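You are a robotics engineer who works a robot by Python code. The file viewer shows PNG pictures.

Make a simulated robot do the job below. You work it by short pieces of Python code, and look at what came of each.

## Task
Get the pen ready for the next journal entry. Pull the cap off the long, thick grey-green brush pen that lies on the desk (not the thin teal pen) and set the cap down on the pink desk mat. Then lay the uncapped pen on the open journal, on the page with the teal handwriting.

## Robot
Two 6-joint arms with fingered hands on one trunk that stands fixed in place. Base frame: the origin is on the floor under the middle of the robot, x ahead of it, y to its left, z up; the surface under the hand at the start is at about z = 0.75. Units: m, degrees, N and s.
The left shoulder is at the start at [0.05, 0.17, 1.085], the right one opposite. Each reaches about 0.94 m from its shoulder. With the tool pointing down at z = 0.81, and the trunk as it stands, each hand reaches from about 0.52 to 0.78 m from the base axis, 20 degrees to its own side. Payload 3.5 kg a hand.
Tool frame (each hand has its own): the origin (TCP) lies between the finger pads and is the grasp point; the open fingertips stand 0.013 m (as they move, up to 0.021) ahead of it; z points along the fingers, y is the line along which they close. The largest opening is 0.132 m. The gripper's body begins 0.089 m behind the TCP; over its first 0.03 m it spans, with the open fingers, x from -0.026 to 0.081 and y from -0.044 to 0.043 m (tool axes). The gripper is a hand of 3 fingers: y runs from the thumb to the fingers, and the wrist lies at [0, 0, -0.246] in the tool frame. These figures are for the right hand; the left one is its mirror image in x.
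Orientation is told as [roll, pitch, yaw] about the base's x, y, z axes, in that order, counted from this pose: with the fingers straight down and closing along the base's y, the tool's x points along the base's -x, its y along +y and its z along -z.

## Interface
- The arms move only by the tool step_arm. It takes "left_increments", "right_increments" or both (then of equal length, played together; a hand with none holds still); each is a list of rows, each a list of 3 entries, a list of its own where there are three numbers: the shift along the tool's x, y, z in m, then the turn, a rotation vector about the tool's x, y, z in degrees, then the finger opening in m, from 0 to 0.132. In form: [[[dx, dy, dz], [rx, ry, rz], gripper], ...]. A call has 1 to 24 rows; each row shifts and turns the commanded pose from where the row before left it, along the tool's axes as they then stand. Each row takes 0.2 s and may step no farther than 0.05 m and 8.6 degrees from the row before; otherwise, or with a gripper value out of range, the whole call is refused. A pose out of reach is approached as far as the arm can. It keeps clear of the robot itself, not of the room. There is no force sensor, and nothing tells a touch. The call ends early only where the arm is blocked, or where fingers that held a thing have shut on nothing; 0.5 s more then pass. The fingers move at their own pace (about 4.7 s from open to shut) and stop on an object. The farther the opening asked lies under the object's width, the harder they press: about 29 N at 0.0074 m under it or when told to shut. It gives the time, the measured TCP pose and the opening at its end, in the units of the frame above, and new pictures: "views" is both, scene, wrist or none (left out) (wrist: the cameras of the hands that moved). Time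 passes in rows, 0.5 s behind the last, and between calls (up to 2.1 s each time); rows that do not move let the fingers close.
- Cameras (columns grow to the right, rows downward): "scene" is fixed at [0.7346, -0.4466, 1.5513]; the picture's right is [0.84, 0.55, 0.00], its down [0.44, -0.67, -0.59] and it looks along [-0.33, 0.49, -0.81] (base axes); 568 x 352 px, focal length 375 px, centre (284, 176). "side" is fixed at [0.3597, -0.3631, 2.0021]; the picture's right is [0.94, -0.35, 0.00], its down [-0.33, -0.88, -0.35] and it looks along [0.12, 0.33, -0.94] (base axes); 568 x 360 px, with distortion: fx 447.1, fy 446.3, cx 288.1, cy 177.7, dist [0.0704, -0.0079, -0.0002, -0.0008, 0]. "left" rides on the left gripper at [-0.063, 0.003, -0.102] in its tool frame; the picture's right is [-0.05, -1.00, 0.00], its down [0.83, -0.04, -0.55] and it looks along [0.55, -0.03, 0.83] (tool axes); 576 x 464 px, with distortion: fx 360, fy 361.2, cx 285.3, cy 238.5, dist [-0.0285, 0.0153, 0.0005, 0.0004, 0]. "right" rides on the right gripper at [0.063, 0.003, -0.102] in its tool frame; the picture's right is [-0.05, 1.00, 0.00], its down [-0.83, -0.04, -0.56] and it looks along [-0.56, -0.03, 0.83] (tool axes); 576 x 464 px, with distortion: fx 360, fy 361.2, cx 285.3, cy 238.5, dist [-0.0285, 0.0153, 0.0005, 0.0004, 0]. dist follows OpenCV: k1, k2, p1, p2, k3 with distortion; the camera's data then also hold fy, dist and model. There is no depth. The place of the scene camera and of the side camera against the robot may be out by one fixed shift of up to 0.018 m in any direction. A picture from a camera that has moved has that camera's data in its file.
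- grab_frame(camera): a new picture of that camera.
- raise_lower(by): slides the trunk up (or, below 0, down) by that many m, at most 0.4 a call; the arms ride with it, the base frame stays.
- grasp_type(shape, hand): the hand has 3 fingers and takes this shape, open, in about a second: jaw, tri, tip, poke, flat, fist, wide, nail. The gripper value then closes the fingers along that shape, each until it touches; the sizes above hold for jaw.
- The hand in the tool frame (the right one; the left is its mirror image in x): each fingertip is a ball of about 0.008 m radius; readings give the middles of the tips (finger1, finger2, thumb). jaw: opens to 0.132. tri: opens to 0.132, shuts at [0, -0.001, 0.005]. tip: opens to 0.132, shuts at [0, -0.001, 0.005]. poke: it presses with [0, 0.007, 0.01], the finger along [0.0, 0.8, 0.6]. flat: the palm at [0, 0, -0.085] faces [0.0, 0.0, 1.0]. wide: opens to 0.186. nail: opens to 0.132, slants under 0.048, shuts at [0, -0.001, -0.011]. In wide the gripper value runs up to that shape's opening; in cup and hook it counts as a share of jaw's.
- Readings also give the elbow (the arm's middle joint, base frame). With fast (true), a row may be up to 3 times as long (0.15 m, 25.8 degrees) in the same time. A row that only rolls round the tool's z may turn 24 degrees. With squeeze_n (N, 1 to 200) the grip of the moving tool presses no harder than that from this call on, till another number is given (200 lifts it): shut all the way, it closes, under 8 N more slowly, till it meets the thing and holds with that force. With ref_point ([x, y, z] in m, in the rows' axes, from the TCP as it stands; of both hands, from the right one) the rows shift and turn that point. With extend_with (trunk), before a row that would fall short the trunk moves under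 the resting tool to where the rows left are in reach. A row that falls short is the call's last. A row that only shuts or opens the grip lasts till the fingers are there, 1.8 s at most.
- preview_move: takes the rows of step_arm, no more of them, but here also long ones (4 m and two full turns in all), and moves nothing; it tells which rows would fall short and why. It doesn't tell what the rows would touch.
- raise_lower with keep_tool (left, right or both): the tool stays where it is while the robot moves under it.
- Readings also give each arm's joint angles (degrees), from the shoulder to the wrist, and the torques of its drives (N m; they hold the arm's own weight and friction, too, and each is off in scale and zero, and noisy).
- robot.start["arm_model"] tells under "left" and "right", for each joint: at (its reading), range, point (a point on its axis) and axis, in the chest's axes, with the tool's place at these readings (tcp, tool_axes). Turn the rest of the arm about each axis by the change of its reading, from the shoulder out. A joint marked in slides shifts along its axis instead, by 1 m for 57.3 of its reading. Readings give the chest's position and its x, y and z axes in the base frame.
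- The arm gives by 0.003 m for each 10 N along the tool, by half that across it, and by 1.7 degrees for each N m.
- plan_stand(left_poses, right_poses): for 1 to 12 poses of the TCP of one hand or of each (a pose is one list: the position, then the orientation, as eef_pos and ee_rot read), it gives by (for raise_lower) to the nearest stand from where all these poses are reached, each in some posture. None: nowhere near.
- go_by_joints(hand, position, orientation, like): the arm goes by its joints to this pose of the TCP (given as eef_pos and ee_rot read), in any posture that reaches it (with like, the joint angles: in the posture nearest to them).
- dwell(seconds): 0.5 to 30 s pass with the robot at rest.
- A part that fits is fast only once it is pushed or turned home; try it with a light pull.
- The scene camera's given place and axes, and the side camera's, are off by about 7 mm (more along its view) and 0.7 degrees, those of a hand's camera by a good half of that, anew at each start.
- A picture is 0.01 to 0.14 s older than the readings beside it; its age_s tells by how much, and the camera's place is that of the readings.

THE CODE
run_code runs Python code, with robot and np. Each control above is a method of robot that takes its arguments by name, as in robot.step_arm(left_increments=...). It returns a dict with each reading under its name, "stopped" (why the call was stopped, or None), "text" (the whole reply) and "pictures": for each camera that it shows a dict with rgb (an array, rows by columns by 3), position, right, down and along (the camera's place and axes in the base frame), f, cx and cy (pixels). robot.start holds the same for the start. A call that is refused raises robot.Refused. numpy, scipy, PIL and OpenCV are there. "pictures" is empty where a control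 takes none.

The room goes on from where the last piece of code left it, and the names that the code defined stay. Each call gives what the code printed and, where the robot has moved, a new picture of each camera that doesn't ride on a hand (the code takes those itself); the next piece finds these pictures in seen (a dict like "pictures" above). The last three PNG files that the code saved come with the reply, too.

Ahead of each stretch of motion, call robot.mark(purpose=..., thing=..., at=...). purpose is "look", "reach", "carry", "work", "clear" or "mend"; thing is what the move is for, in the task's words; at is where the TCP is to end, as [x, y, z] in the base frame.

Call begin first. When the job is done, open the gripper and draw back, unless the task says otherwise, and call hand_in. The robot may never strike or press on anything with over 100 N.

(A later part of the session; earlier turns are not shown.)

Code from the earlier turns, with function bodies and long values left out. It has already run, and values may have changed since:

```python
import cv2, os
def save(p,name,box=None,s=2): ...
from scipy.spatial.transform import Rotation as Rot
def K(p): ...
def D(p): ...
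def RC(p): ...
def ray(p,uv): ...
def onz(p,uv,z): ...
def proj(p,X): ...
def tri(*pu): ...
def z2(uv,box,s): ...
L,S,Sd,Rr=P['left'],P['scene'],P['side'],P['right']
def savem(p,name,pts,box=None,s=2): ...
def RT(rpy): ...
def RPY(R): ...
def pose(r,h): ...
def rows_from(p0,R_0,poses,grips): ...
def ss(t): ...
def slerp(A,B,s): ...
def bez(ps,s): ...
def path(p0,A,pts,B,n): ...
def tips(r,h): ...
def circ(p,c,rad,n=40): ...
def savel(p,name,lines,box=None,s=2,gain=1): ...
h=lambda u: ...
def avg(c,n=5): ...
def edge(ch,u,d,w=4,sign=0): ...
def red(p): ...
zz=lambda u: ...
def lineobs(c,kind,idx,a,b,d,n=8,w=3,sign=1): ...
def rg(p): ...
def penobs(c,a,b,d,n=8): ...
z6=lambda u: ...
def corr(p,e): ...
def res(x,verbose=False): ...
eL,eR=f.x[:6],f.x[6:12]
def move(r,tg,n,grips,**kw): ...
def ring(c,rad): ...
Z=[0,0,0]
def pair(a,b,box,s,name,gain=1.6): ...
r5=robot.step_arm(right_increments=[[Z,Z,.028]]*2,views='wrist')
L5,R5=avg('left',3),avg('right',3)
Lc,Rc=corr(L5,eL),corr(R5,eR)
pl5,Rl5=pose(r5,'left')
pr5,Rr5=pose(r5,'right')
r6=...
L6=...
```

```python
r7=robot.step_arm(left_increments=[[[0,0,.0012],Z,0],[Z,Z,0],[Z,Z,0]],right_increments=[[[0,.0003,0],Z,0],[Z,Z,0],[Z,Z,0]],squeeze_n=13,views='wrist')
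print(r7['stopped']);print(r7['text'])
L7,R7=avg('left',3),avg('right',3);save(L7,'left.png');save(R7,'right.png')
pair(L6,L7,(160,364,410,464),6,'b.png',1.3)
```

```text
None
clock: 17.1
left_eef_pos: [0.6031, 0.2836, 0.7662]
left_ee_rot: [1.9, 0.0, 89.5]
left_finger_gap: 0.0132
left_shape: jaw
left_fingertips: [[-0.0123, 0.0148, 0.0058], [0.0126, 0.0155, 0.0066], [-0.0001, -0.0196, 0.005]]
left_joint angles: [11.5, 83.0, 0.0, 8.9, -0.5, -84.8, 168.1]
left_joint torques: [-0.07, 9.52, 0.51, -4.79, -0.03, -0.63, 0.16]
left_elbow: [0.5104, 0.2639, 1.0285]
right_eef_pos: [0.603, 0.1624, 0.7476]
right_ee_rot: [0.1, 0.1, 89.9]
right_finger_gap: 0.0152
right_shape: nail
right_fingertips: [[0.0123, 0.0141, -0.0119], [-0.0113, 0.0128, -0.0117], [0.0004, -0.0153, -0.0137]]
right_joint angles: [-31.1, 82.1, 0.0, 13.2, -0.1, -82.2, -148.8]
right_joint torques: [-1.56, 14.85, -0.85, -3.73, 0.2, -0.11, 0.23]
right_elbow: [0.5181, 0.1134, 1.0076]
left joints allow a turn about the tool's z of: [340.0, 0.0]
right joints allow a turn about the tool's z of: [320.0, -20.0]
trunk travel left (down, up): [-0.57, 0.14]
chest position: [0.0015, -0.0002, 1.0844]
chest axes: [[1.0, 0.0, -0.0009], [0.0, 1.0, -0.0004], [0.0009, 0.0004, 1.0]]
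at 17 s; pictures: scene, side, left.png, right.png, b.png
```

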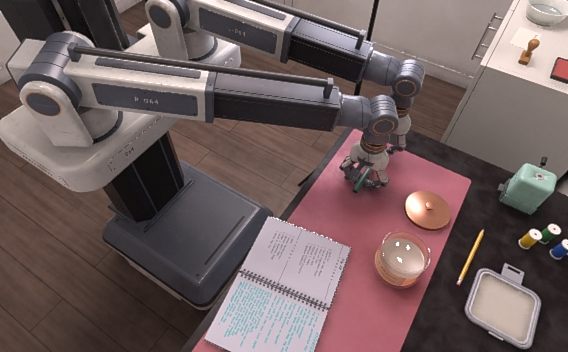

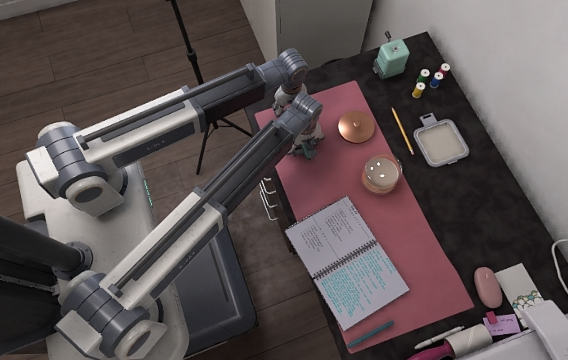

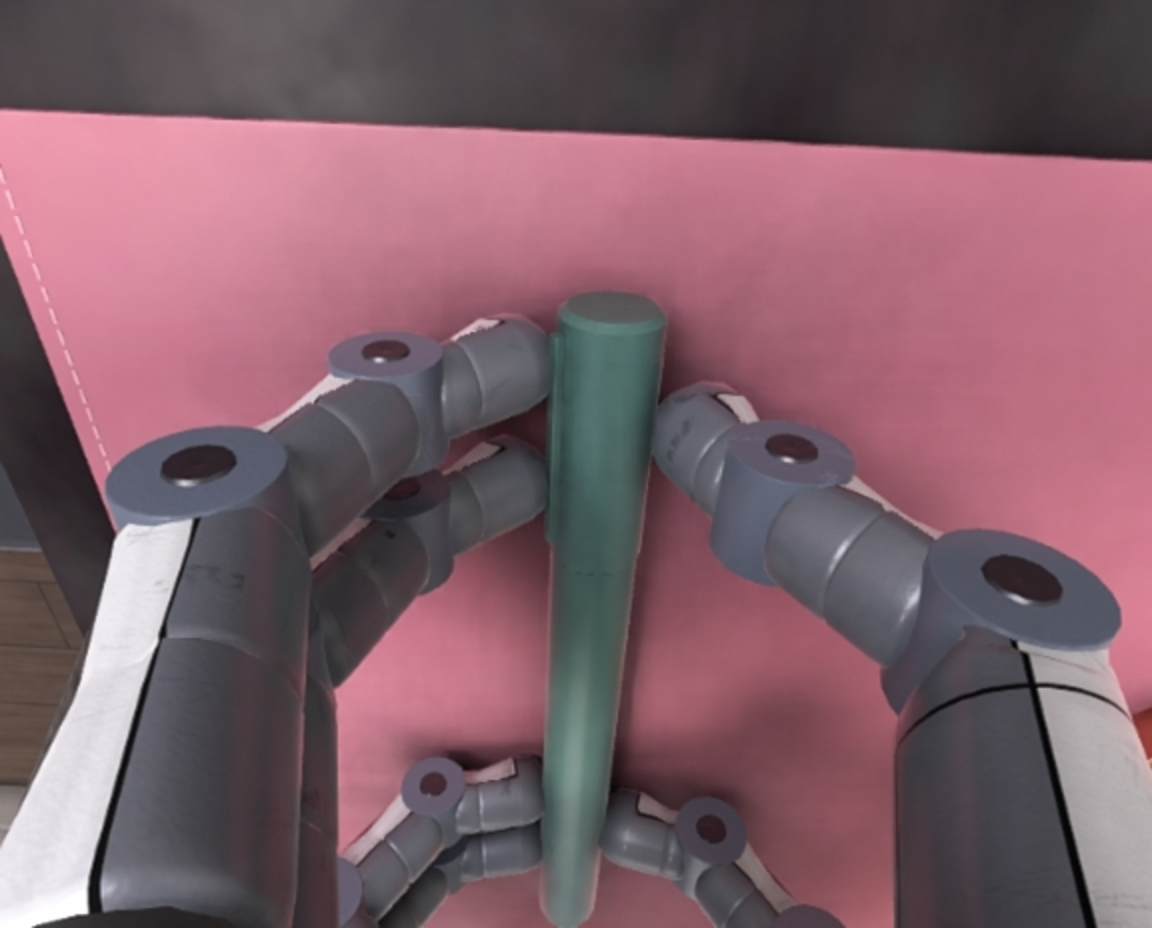

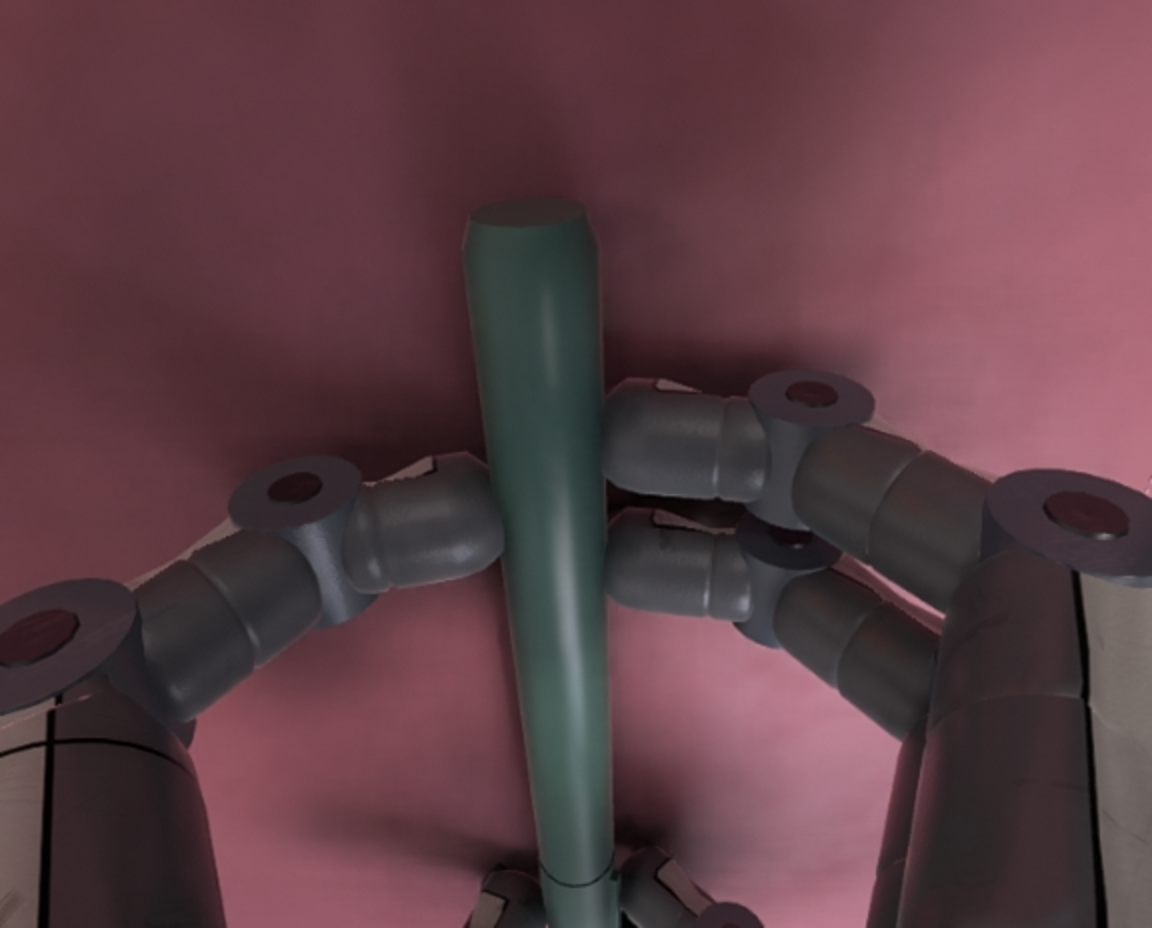

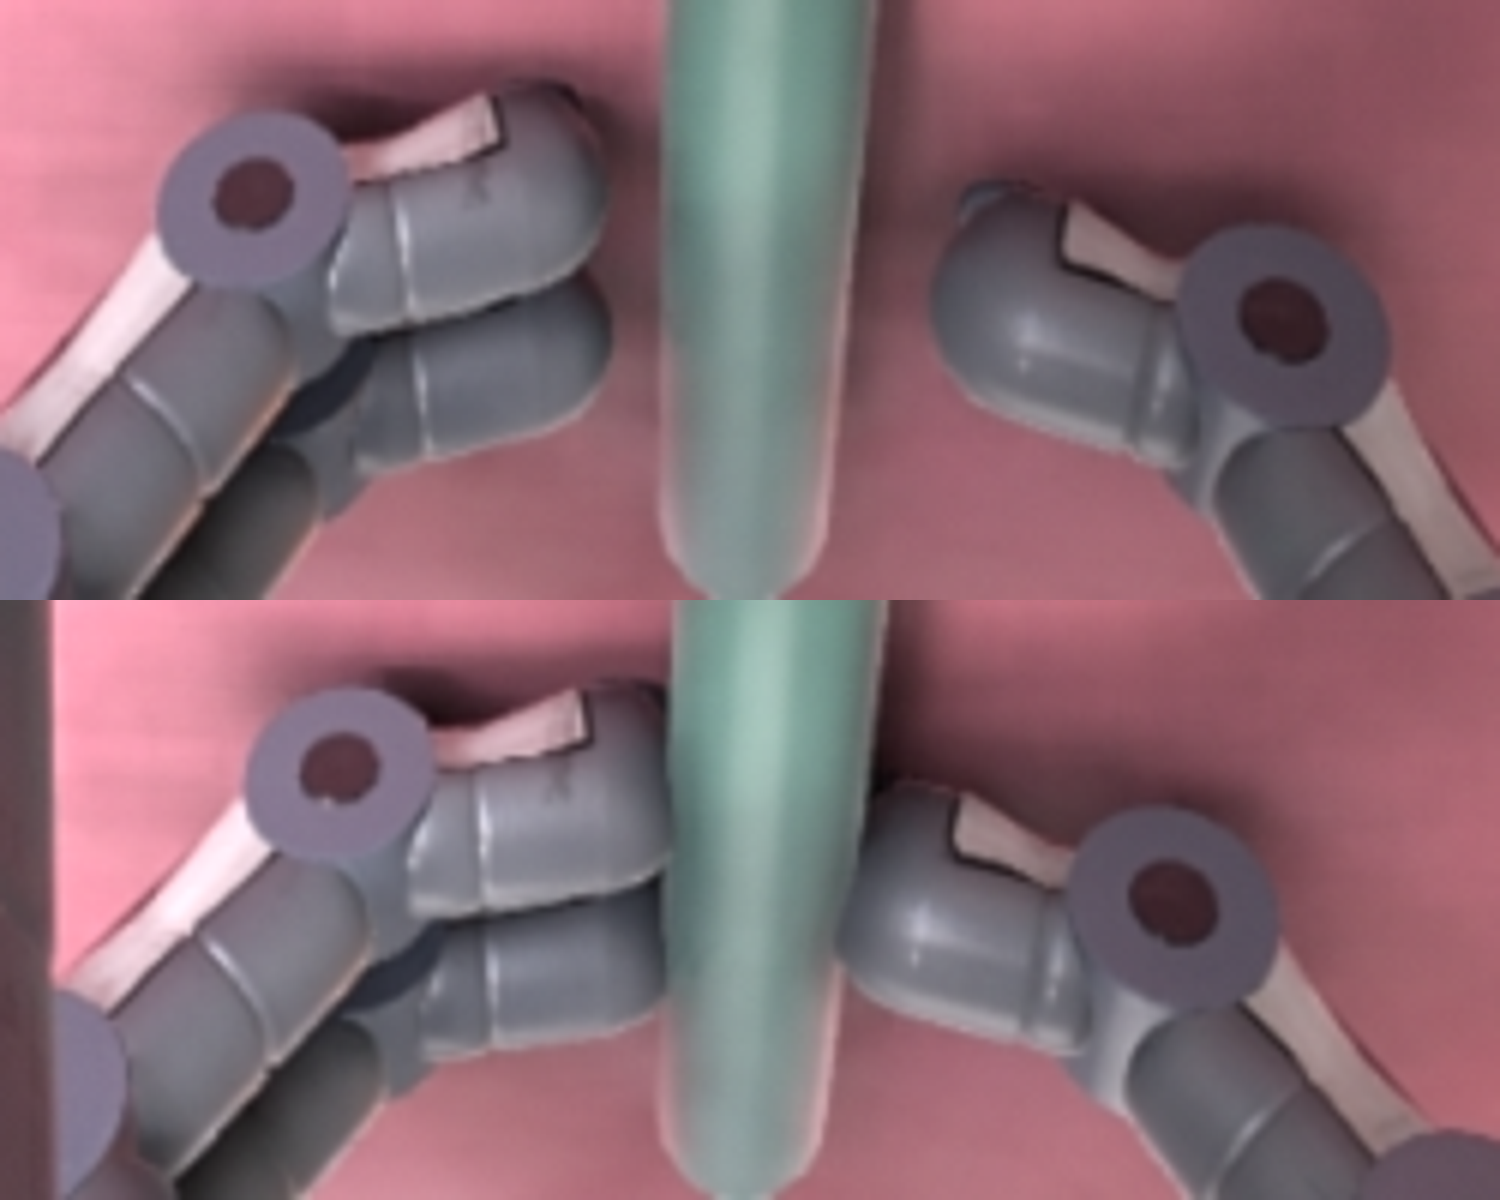

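```python
robot.mark(purpose='work',thing='cap of the grey-green brush pen (pull it off)',at=[.602,.108,.749])
rr=[[[d,.003*d,0],Z,0] for d in [.002,.003,.004,.005,.006]]
r8=robot.step_arm(right_increments=rr,views='wrist')
print(r8['stopped']);print(r8['text'])
L8,R8=avg('left',3),avg('right',3);save(L8,'left.png');save(R8,'right.png')
```

```text
None
clock: 18.5
left_eef_pos: [0.6002, 0.2825, 0.7663]
left_ee_rot: [2.1, 0.0, 89.4]
left_finger_gap: 0.0162
left_shape: jaw
left_fingertips: [[-0.012, 0.015, 0.0048], [0.0122, 0.0139, 0.0054], [-0.0001, -0.0168, 0.0038]]
left_joint angles: [11.4, 82.9, 0.0, 8.9, -0.4, -84.9, 168.1]
left_joint torques: [0.73, 11.24, 0.42, -3.35, -0.39, -0.17, 0.14]
left_elbow: [0.5118, 0.2621, 1.0271]
right_eef_pos: [0.6021, 0.1434, 0.7495]
right_ee_rot: [0.1, 0.1, 89.9]
right_finger_gap: 0.0126
right_shape: nail
right_fingertips: [[0.0122, 0.0129, -0.0111], [-0.0125, 0.0134, -0.0102], [-0.0004, -0.0142, -0.0131]]
right_joint angles: [-29.7, 82.1, 0.0, 12.7, 0.0, -82.1, -150.3]
right_joint torques: [-1.43, 14.87, -0.88, -3.77, 0.16, -0.12, 0.22]
right_elbow: [0.5142, 0.0931, 1.0102]
right joints allow a turn about the tool's z of: [320.0, -20.0]
trunk travel left (down, up): [-0.57, 0.14]
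chest position: [0.0015, -0.0003, 1.0843]
chest axes: [[1.0, 0.0, -0.0009], [0.0, 1.0, -0.0003], [0.0009, 0.0003, 1.0]]
at 19 s; pictures: scene, side, left.png, right.png
```

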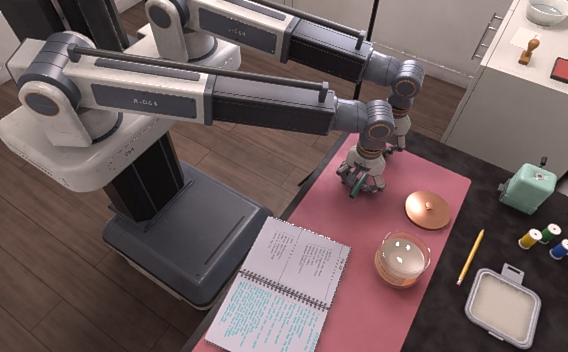

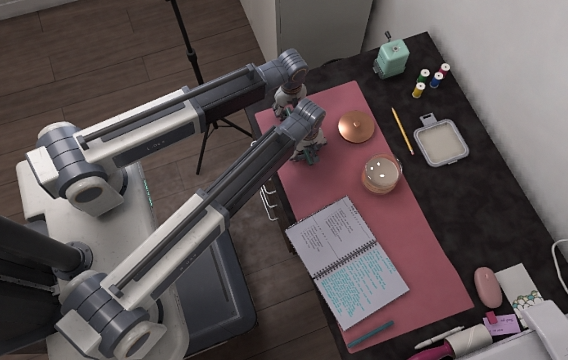

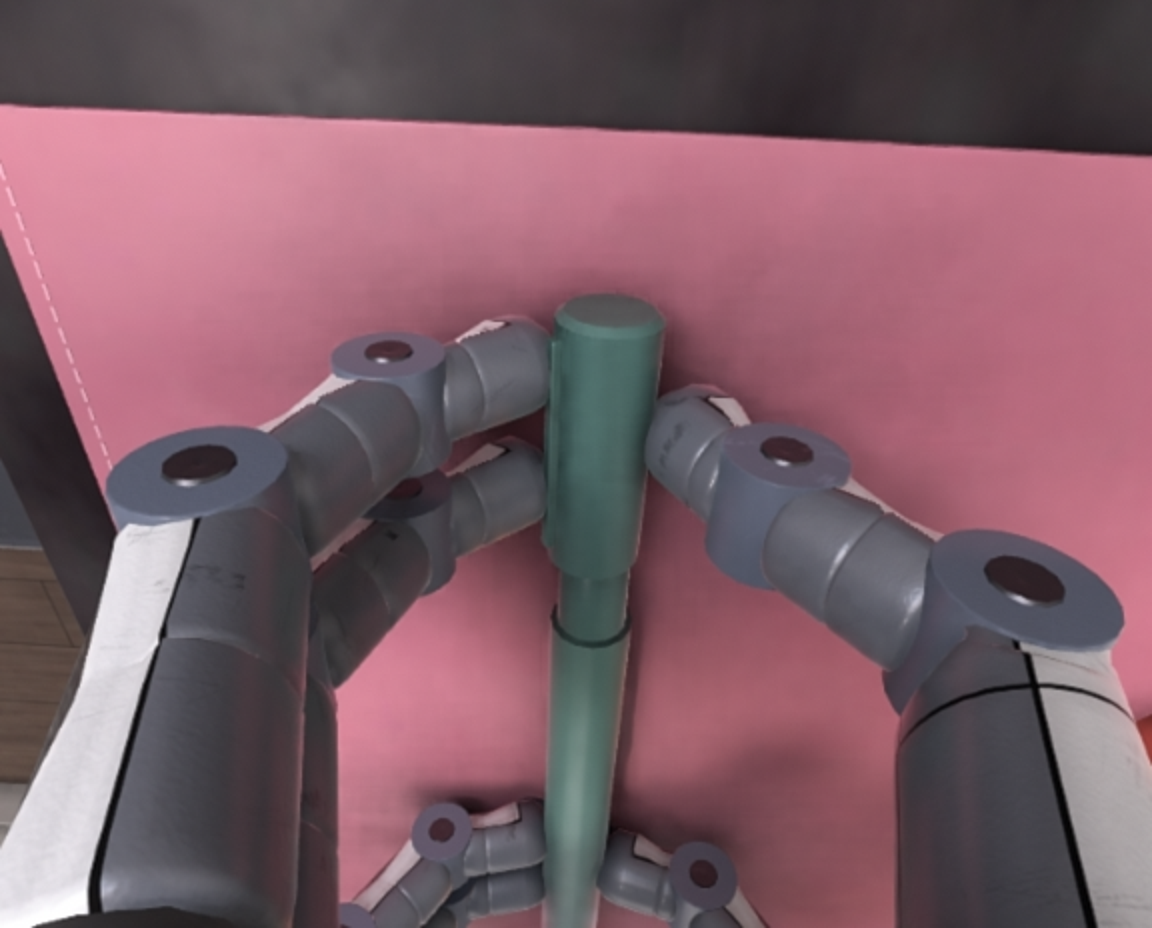

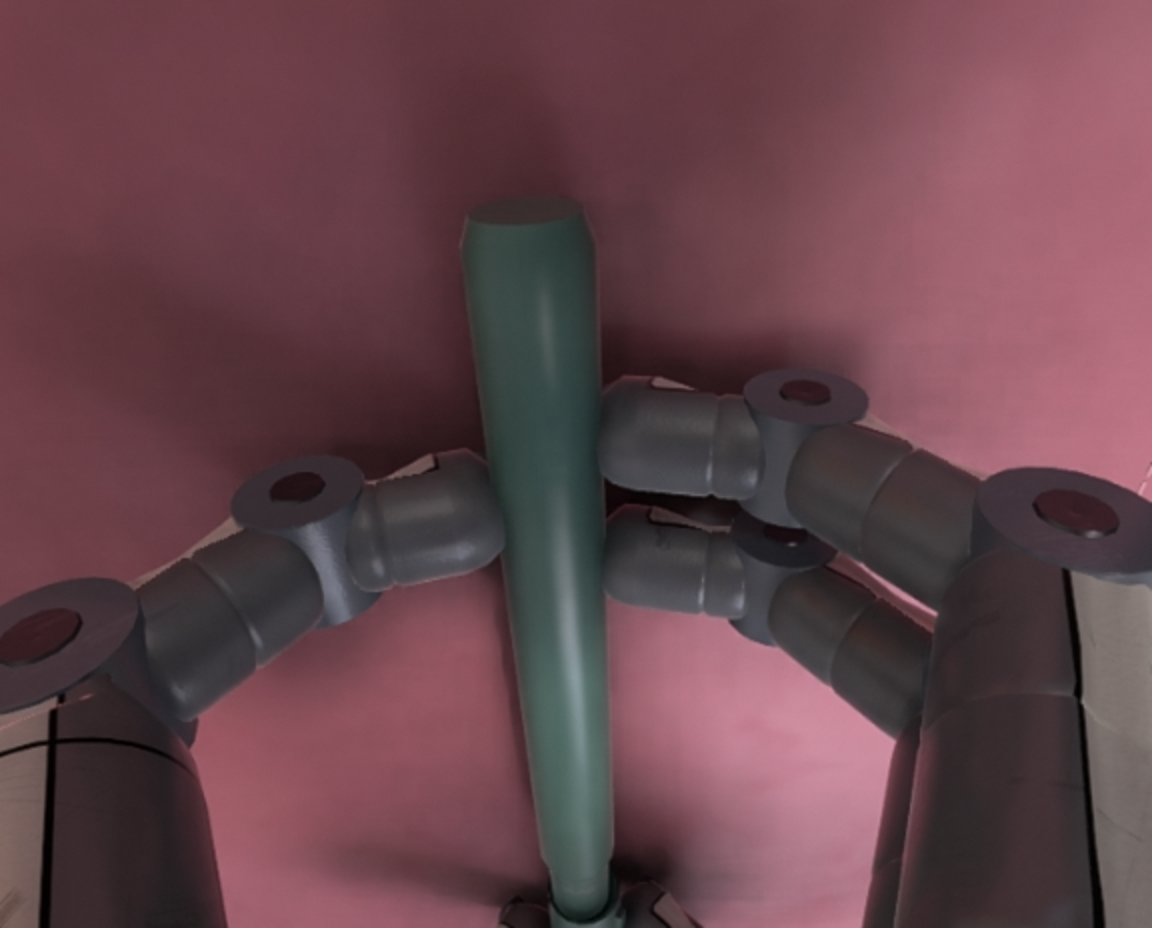

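```python
rr=[[[d,.003*d,0],Z,0] for d in [.006,.010,.011,.009,.004]]
r9=robot.step_arm(right_increments=rr,squeeze_n=5,views='wrist')
print(r9['stopped']);print(r9['text'])
L9,R9=avg('left',3),avg('right',3);save(L9,'left.png');save(R9,'right.png')
```

```text
None
clock: 19.8
left_eef_pos: [0.6001, 0.2826, 0.7663]
left_ee_rot: [2.1, 0.0, 89.4]
left_finger_gap: 0.0162
left_shape: jaw
left_fingertips: [[-0.012, 0.015, 0.0048], [0.0122, 0.0139, 0.0054], [-0.0001, -0.0168, 0.0038]]
left_joint angles: [11.4, 82.9, 0.0, 8.9, -0.4, -84.9, 168.1]
left_joint torques: [0.82, 10.98, 0.47, -3.04, -0.4, -0.08, 0.2]
left_elbow: [0.5118, 0.2633, 1.0257]
right_eef_pos: [0.6023, 0.1039, 0.7486]
right_ee_rot: [0.1, 0.1, 89.9]
right_finger_gap: 0.0117
right_shape: nail
right_fingertips: [[0.0122, 0.0129, -0.0111], [-0.0125, 0.0134, -0.0102], [0.0002, -0.0166, -0.0112]]
right_joint angles: [-26.3, 81.9, 0.0, 11.6, 0.0, -81.9, -153.6]
right_joint torques: [-1.64, 14.22, -0.84, -3.67, 0.13, -0.11, 0.23]
right_elbow: [0.5147, 0.0586, 1.0101]
right joints allow a turn about the tool's z of: [320.0, -10.0]
trunk travel left (down, up): [-0.57, 0.14]
chest position: [0.0015, -0.0004, 1.0843]
chest axes: [[1.0, 0.0, -0.0009], [0.0, 1.0, -0.0003], [0.0009, 0.0003, 1.0]]
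at 20 s; pictures: scene, side, left.png, right.png
```

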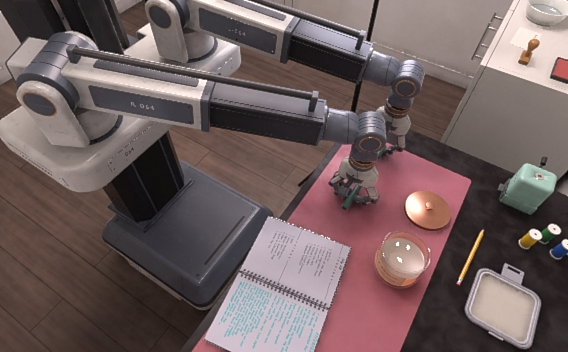

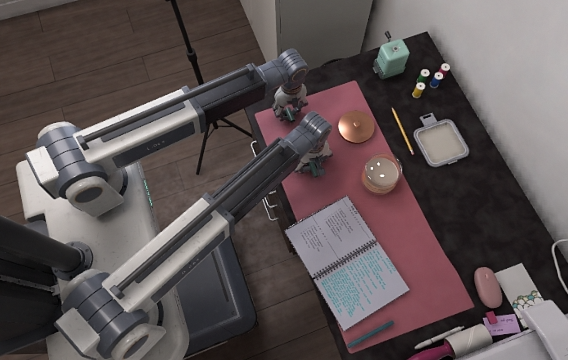

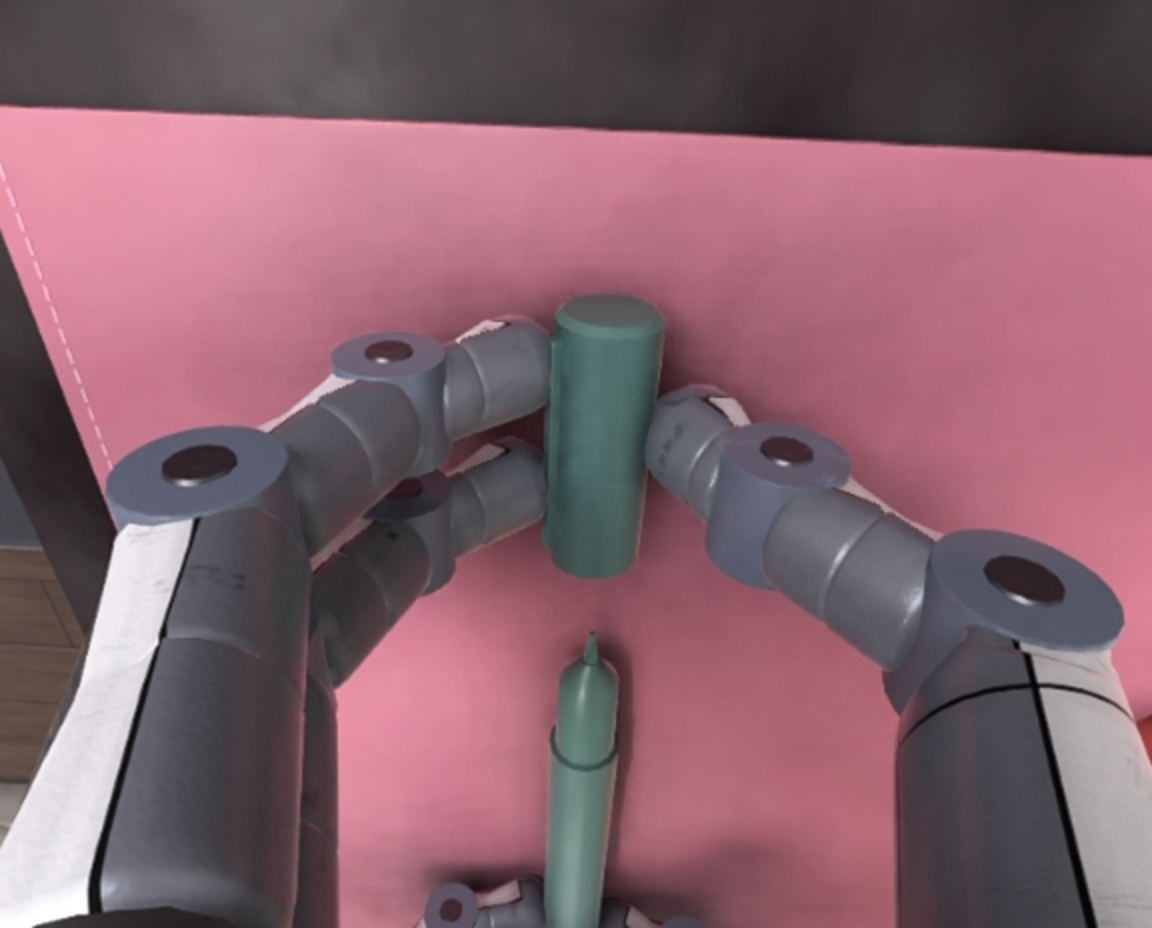

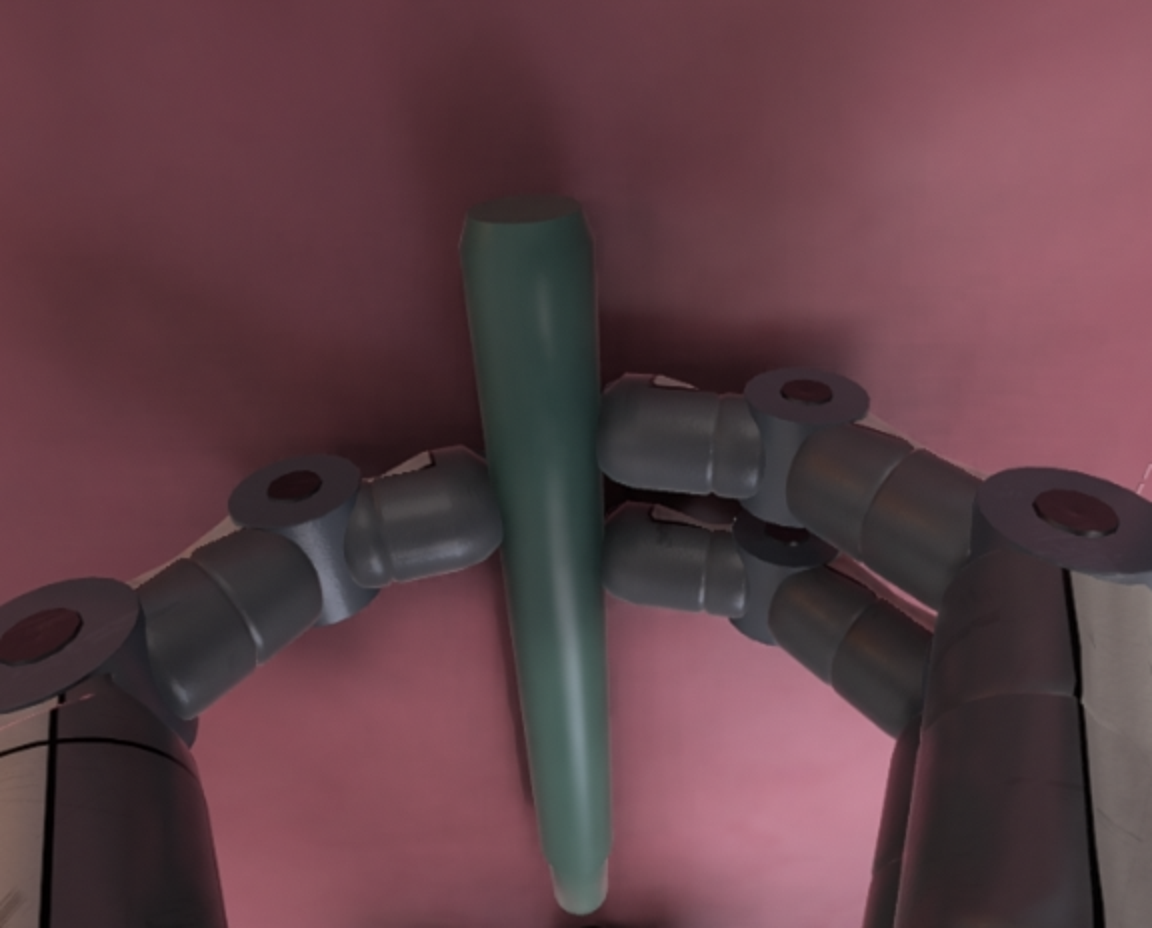

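```python
print('nib',onz(corr(L9,eL),h((592,632)),.7607),'tail',onz(corr(R9,eR),h((524,209)),.7607))
robot.mark(purpose='clear',thing='cap, set down on the pink desk mat',at=[.595,.32,.92])
p,R=pose(r9,'left')
Lp=[(p+[0,0,.001],R),(p+[0,0,.001],R)]+path(p+[0,0,.001],R,[p+[0,0,.09],[.595,.32,.92]],R,8)
lr=rows_from(p,R,Lp,[.036]*10)
r10=robot.step_arm(left_increments=lr);print(r10['stopped'],r10['left_eef_pos'])
L10=avg('left',2)
robot.mark(purpose='carry',thing='uncapped grey-green brush pen',at=[.56,-.287,.756])
r11=robot.step_arm(right_increments=[[[0,0,-d],Z,0] for d in [.004,.008,.006]],views='wrist')
print(r11['stopped']);print(r11['text'])
L11,R11=avg('left',3),avg('right',3);save(L11,'left.png');save(R11,'right.png')
```

```text
nib [0.6043 0.2358 0.7607] tail [0.6029 0.0603 0.7607]
None [0.5961, 0.3215, 0.9175]
None
clock: 23.2
left_eef_pos: [0.5962, 0.3223, 0.9191]
left_ee_rot: [2.1, 0.0, 89.5]
left_finger_gap: 0.0364
left_shape: jaw
left_fingertips: [[-0.0114, 0.0257, 0.0048], [0.0114, 0.0263, 0.0051], [0.0, -0.0272, 0.0042]]
left_joint angles: [15.3, 98.0, 0.0, 9.1, -0.7, -100.1, 164.1]
left_joint torques: [0.22, 13.28, 0.53, 3.53, -0.02, -0.07, 0.11]
left_elbow: [0.5081, 0.2963, 1.1528]
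right_eef_pos: [0.6023, 0.1036, 0.7669]
right_ee_rot: [0.1, 0.1, 89.9]
right_finger_gap: 0.0117
right_shape: nail
right_fingertips: [[0.0122, 0.0129, -0.0111], [-0.0125, 0.0134, -0.0102], [0.0002, -0.0166, -0.0112]]
right_joint angles: [-26.3, 83.4, 0.0, 11.5, -0.1, -83.5, -153.6]
right_joint torques: [-1.59, 15.07, -0.81, -3.2, 0.2, -0.17, 0.23]
right_elbow: [0.5159, 0.057, 1.0234]
right joints allow a turn about the tool's z of: [320.0, -10.0]
trunk travel left (down, up): [-0.57, 0.14]
chest position: [0.0016, -0.0001, 1.0843]
chest axes: [[1.0, 0.0, -0.001], [0.0, 1.0, -0.0005], [0.001, 0.0005, 1.0]]
at 23 s; pictures: scene, side, left.png, right.png
```

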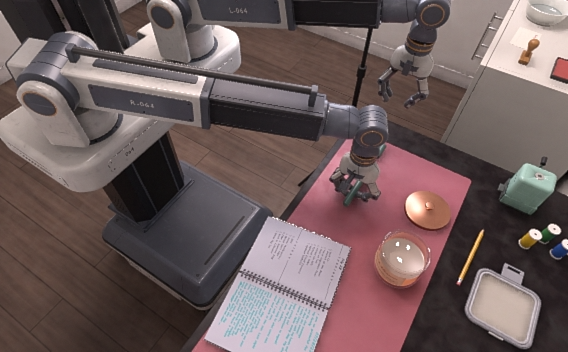

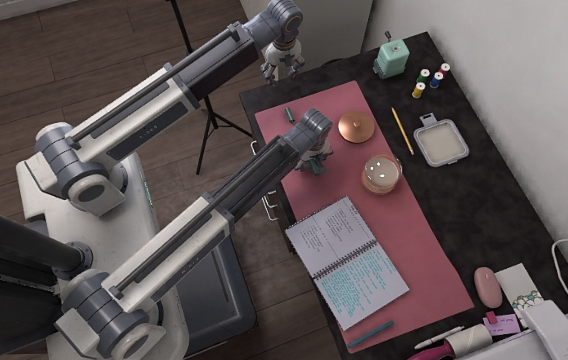

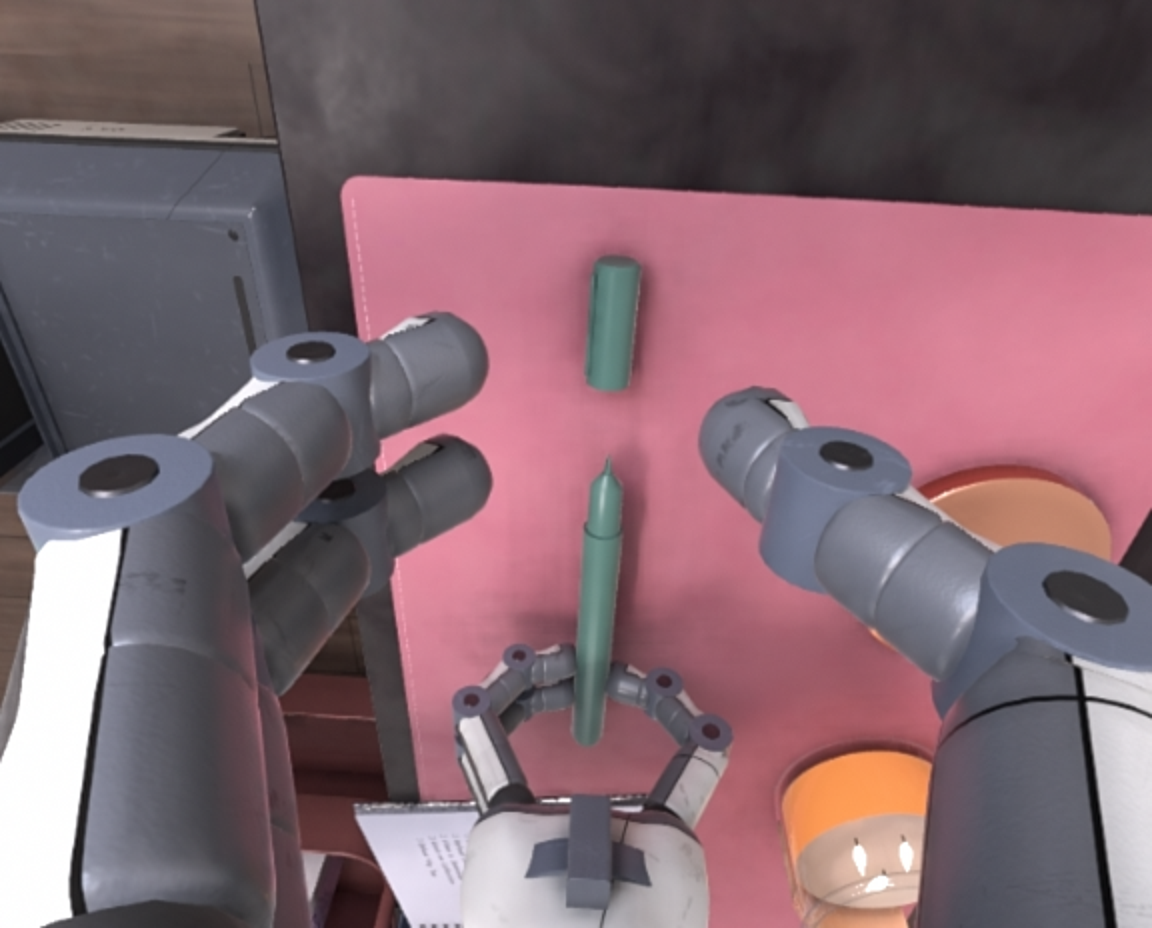

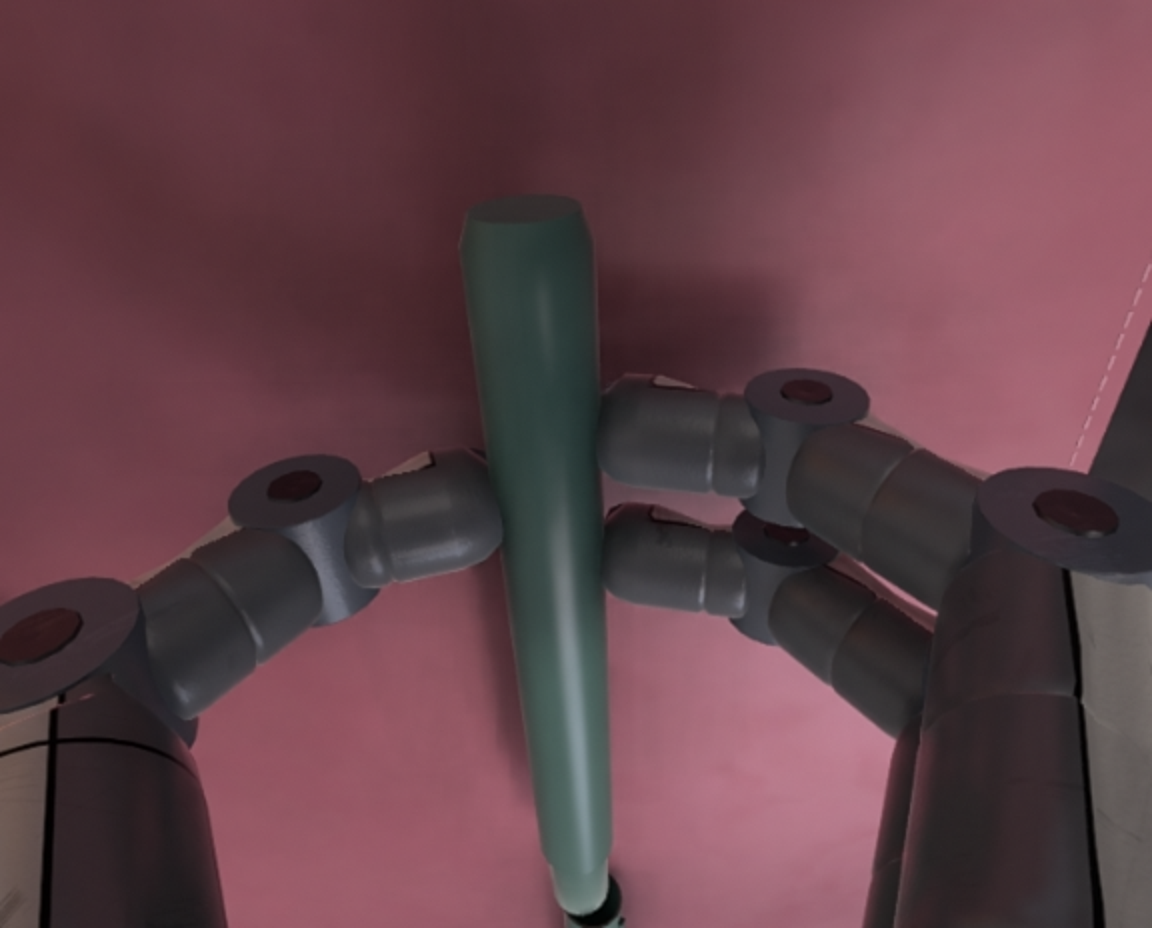

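```python
Rs=corr(Rr,eR)
for u in [(149,210.5),(283,183),(47,0),(232,0)]: print(onz(Rs,u,.761))
p,R=pose(r11,'right')
r12=move(r11,{'right':([p+[-.005,-.03,.075],[.556,-.27,.84],[.556,-.292,.782]],RT([0,0,16]))},18,{'right':0},views='wrist')
if r12:
    R12=avg('right',4);save(R12,'right.png')
```

```text
[ 0.715  -0.3328  0.761 ]
[ 0.6918 -0.1847  0.761 ]
[ 0.5203 -0.362   0.761 ]
[ 0.5297 -0.2151  0.761 ]
None
clock: 27.2
left_eef_pos: [0.5963, 0.3215, 0.9188]
left_ee_rot: [2.1, -0.1, 89.5]
left_finger_gap: 0.0364
left_shape: jaw
left_fingertips: [[-0.0114, 0.0257, 0.0048], [0.0114, 0.0263, 0.0051], [0.0, -0.0272, 0.0042]]
left_joint angles: [15.2, 98.0, 0.0, 9.1, -0.7, -100.0, 164.2]
left_joint torques: [0.26, 13.16, 0.63, 3.67, -0.05, 0.07, 0.16]
left_elbow: [0.5081, 0.2963, 1.1528]
right_eef_pos: [0.5566, -0.2926, 0.783]
right_ee_rot: [-0.1, 0.1, 16.1]
right_finger_gap: 0.0117
right_shape: nail
right_fingertips: [[0.0122, 0.0129, -0.0111], [-0.0125, 0.0134, -0.0102], [0.0002, -0.0166, -0.0112]]
right_joint angles: [13.5, 84.0, 0.0, 5.9, -0.1, -84.1, -119.5]
right_joint torques: [-1.71, 12.05, -0.87, -3.4, 0.2, -0.05, 0.25]
right_elbow: [0.4637, -0.2667, 1.0412]
right joints allow a turn about the tool's z of: [290.0, -50.0]
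trunk travel left (down, up): [-0.57, 0.14]
chest position: [0.0016, -0.0007, 1.0843]
chest axes: [[1.0, 0.0, -0.001], [0.0, 1.0, 0.0], [0.001, 0.0, 1.0]]
at 27 s; pictures: scene, side, right.png
```

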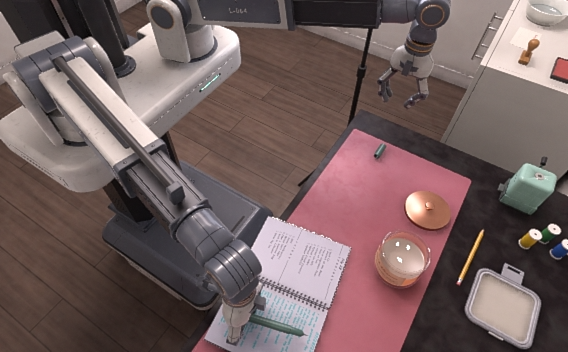

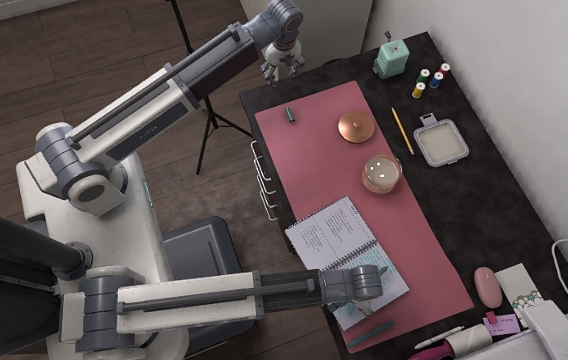

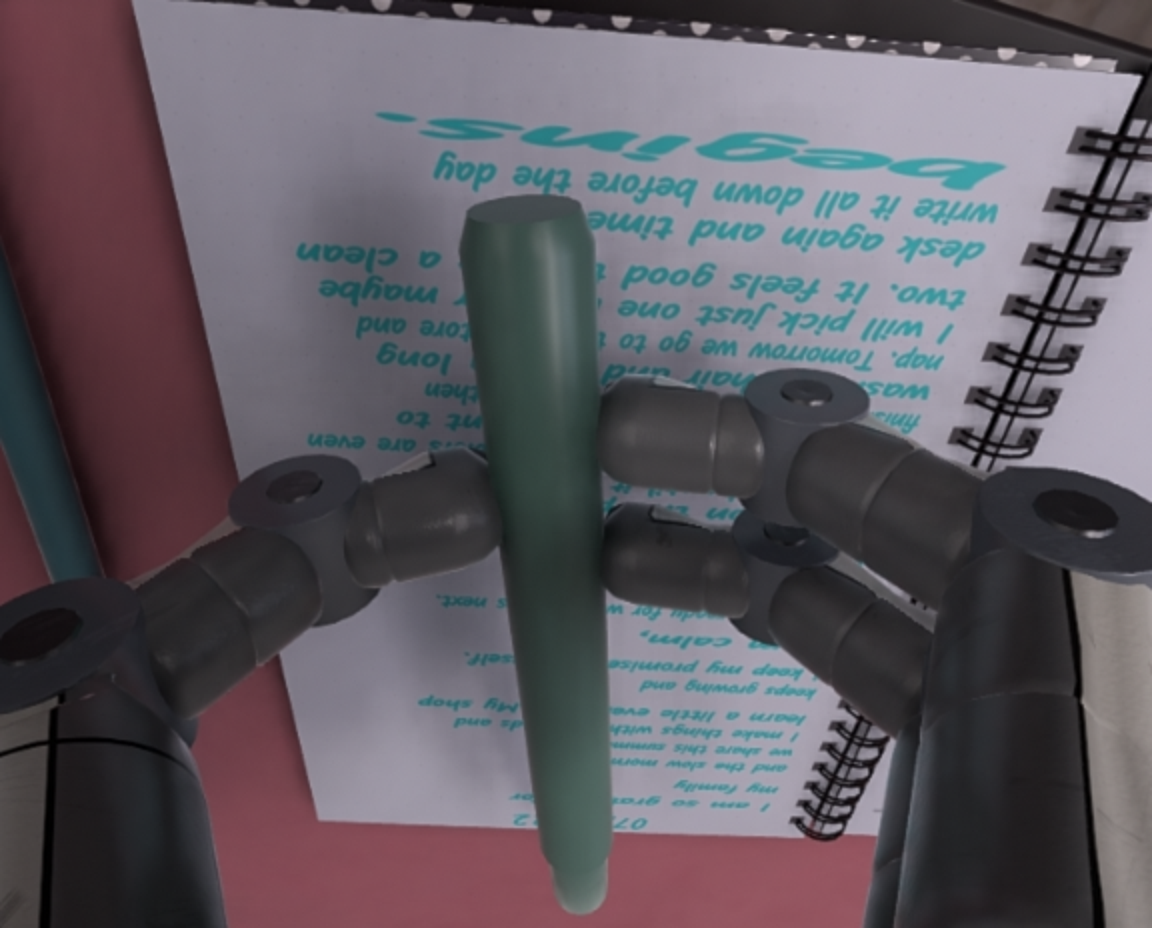

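```python
Rc=corr(R12,eR)
for a,b in [((299,421),(319,820)),((202,153),(308,439)),((179,74),(319,291)),((165,58),(298,257)),((319,275),(465,660)),((311,321),(419,703)),((240,208),(437,598)),((470,380),(646,824))]:
    print(tri((Rs,h(a)),(Rc,h(b))))
def ortho(p,z,x0=.48,x1=.74,y0=-.39,y1=-.17,s=.0004):
    xs=np.arange(x1,x0,-s);ys=np.arange(y1,y0,-s);X,Y=np.meshgrid(xs,ys,indexing='ij')
    u=proj(p,np.c_[X.ravel(),Y.ravel(),np.full(X.size,z)]).reshape(X.shape+(2,)).astype(np.float32)
    return cv2.remap(np.asarray(p['rgb'],np.float32),u[...,0],u[...,1],cv2.INTER_CUBIC)
for z in (.760,.763):
    print(z,[onz(Rc,h(u),z) for u in [(132,-4),(319,820),(812,836),(1140,76)]])
p,R=pose(r12,'right');print('tail',p+R@[.0435,0,0],'nib',p+R@[-.134,0,0])
```

```text
(array([ 0.7156, -0.3341,  0.7591]), [0.0006, 0.0006])
(array([ 0.5784, -0.3402,  0.7585]), [0.0001, 0.0001])
(array([ 0.5474, -0.3395,  0.7575]), [0.0002, 0.0002])
(array([ 0.5413, -0.3426,  0.7589]), [0.0, 0.0])
(array([ 0.6356, -0.3011,  0.7592]), [0.0007, 0.0007])
(array([ 0.6593, -0.3115,  0.7561]), [0.0015, 0.0015])
(array([ 0.594 , -0.3132,  0.7856]), [0.0052, 0.0052])
(array([ 0.6965, -0.2361,  0.7595]), [0.0003, 0.0003])
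0.76 [array([ 0.508, -0.366,  0.76 ]), array([ 0.7146, -0.3345,  0.76  ]), array([ 0.6915, -0.183 ,  0.76  ]), array([ 0.4852, -0.2189,  0.76  ])]
0.763 [array([ 0.5077, -0.3645,  0.763 ]), array([ 0.7092, -0.3338,  0.763 ]), array([ 0.6866, -0.186 ,  0.763 ]), array([ 0.4854, -0.221 ,  0.763 ])]
tail [ 0.5148 -0.3047  0.7831] nib [ 0.6853 -0.2554  0.7828]
at 27 s; pictures: none, as the robot has not moved
```

```python
r13=robot.step_arm(right_increments=[[[0,0,d],Z,0] for d in [.005,.008,.008,.004,.002]],views='wrist')
print(r13['stopped']);print(r13['text'])
R13=avg('right',3);save(R13,'right.png')
Rc2=corr(R13,eR)
```

```text
None
clock: 28.5
left_eef_pos: [0.596, 0.3218, 0.9189]
left_ee_rot: [2.1, 0.0, 89.5]
left_finger_gap: 0.0364
left_shape: jaw
left_fingertips: [[-0.0114, 0.0257, 0.0048], [0.0114, 0.0263, 0.0051], [0.0, -0.0272, 0.0042]]
left_joint angles: [15.2, 98.0, 0.0, 9.1, -0.7, -100.0, 164.2]
left_joint torques: [0.44, 12.37, 0.24, 3.22, 0.03, 0.0, 0.13]
left_elbow: [0.5081, 0.2963, 1.1528]
right_eef_pos: [0.5566, -0.2933, 0.7576]
right_ee_rot: [0.0, 0.1, 16.1]
right_finger_gap: 0.0123
right_shape: nail
right_fingertips: [[0.0122, 0.0129, -0.0111], [-0.0125, 0.0134, -0.0102], [0.0002, -0.0166, -0.0112]]
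right_joint angles: [13.6, 81.2, 0.0, 6.1, -0.1, -81.2, -119.7]
right_joint torques: [-1.33, 9.21, -0.84, -2.64, -0.05, 0.1, 0.28]
right_elbow: [0.46, -0.27, 1.0217]
right joints allow a turn about the tool's z of: [290.0, -50.0]
trunk travel left (down, up): [-0.57, 0.14]
chest position: [0.0013, -0.0004, 1.0845]
chest axes: [[1.0, 0.0, -0.0007], [0.0, 1.0, -0.0003], [0.0007, 0.0003, 1.0]]
at 29 s; pictures: scene, side, right.png
```

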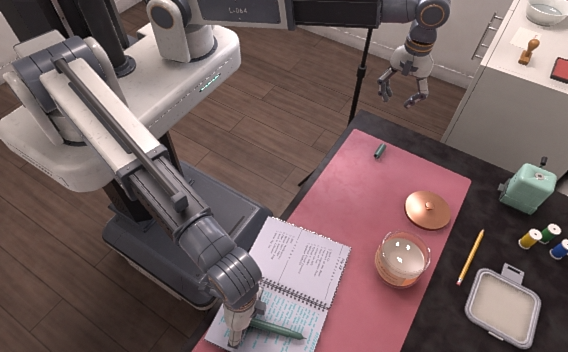

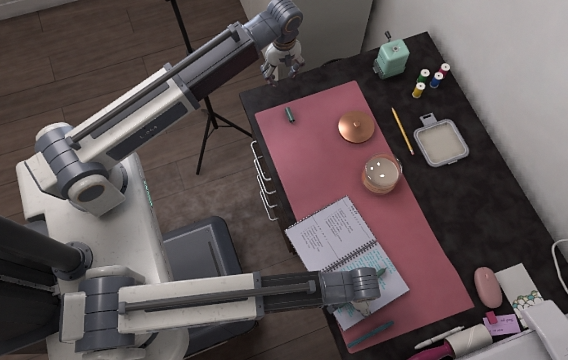

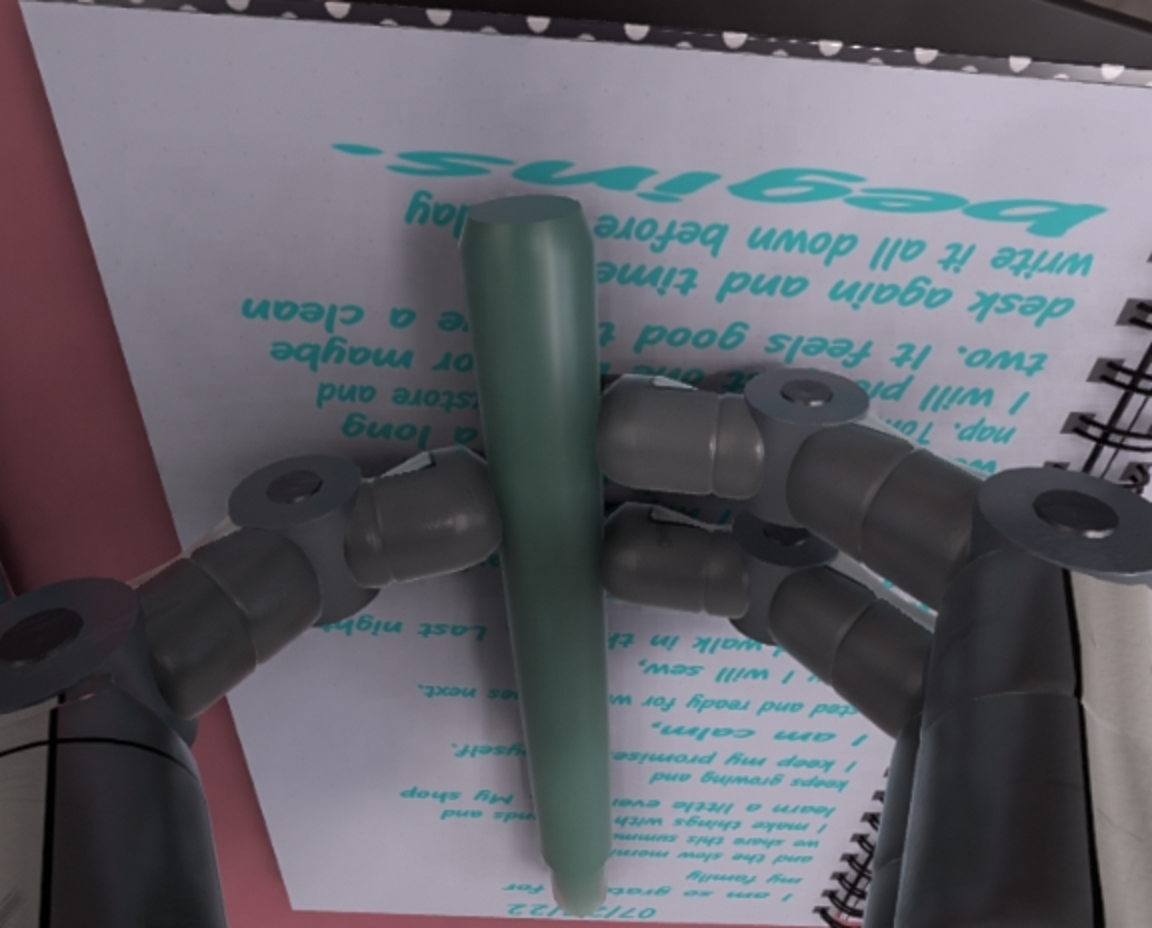

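```python
robot.mark(purpose='clear',thing='uncapped pen, laid on the page with the teal handwriting',at=[.556,-.25,.94])
r14=robot.step_arm(right_increments=[[[0,0,-.001],Z,.022],[Z,Z,.034]],views='wrist')
print(r14['stopped']);print({k:v for k,v in r14.items() if k.startswith('right') or k=='clock'})
save(r14['pictures']['right'],'a.png')
R14=avg('right',3);save(R14,'right.png')
```

```text
None
{'clock': 30.2, 'right_eef_pos': [0.5564, -0.2937, 0.7577], 'right_ee_rot': [0.0, 0.1, 16.1], 'right_finger_gap': 0.0385, 'right_shape': 'nail', 'right_fingertips': [[0.012, 0.0264, -0.0116], [-0.0125, 0.0255, -0.0109], [0.0, -0.0243, -0.0132]], 'right_joint angles': [13.6, 81.2, 0.0, 6.1, -0.1, -81.3, -119.7], 'right_joint torques': [-1.14, 11.42, -0.89, -3.8, 0.17, 0.02, 0.21], 'right_elbow': [0.46, -0.27, 1.0217], "right joints allow a turn about the tool's z of": [290.0, -50.0]}
at 30 s; pictures: scene, side, a.png, right.png
```

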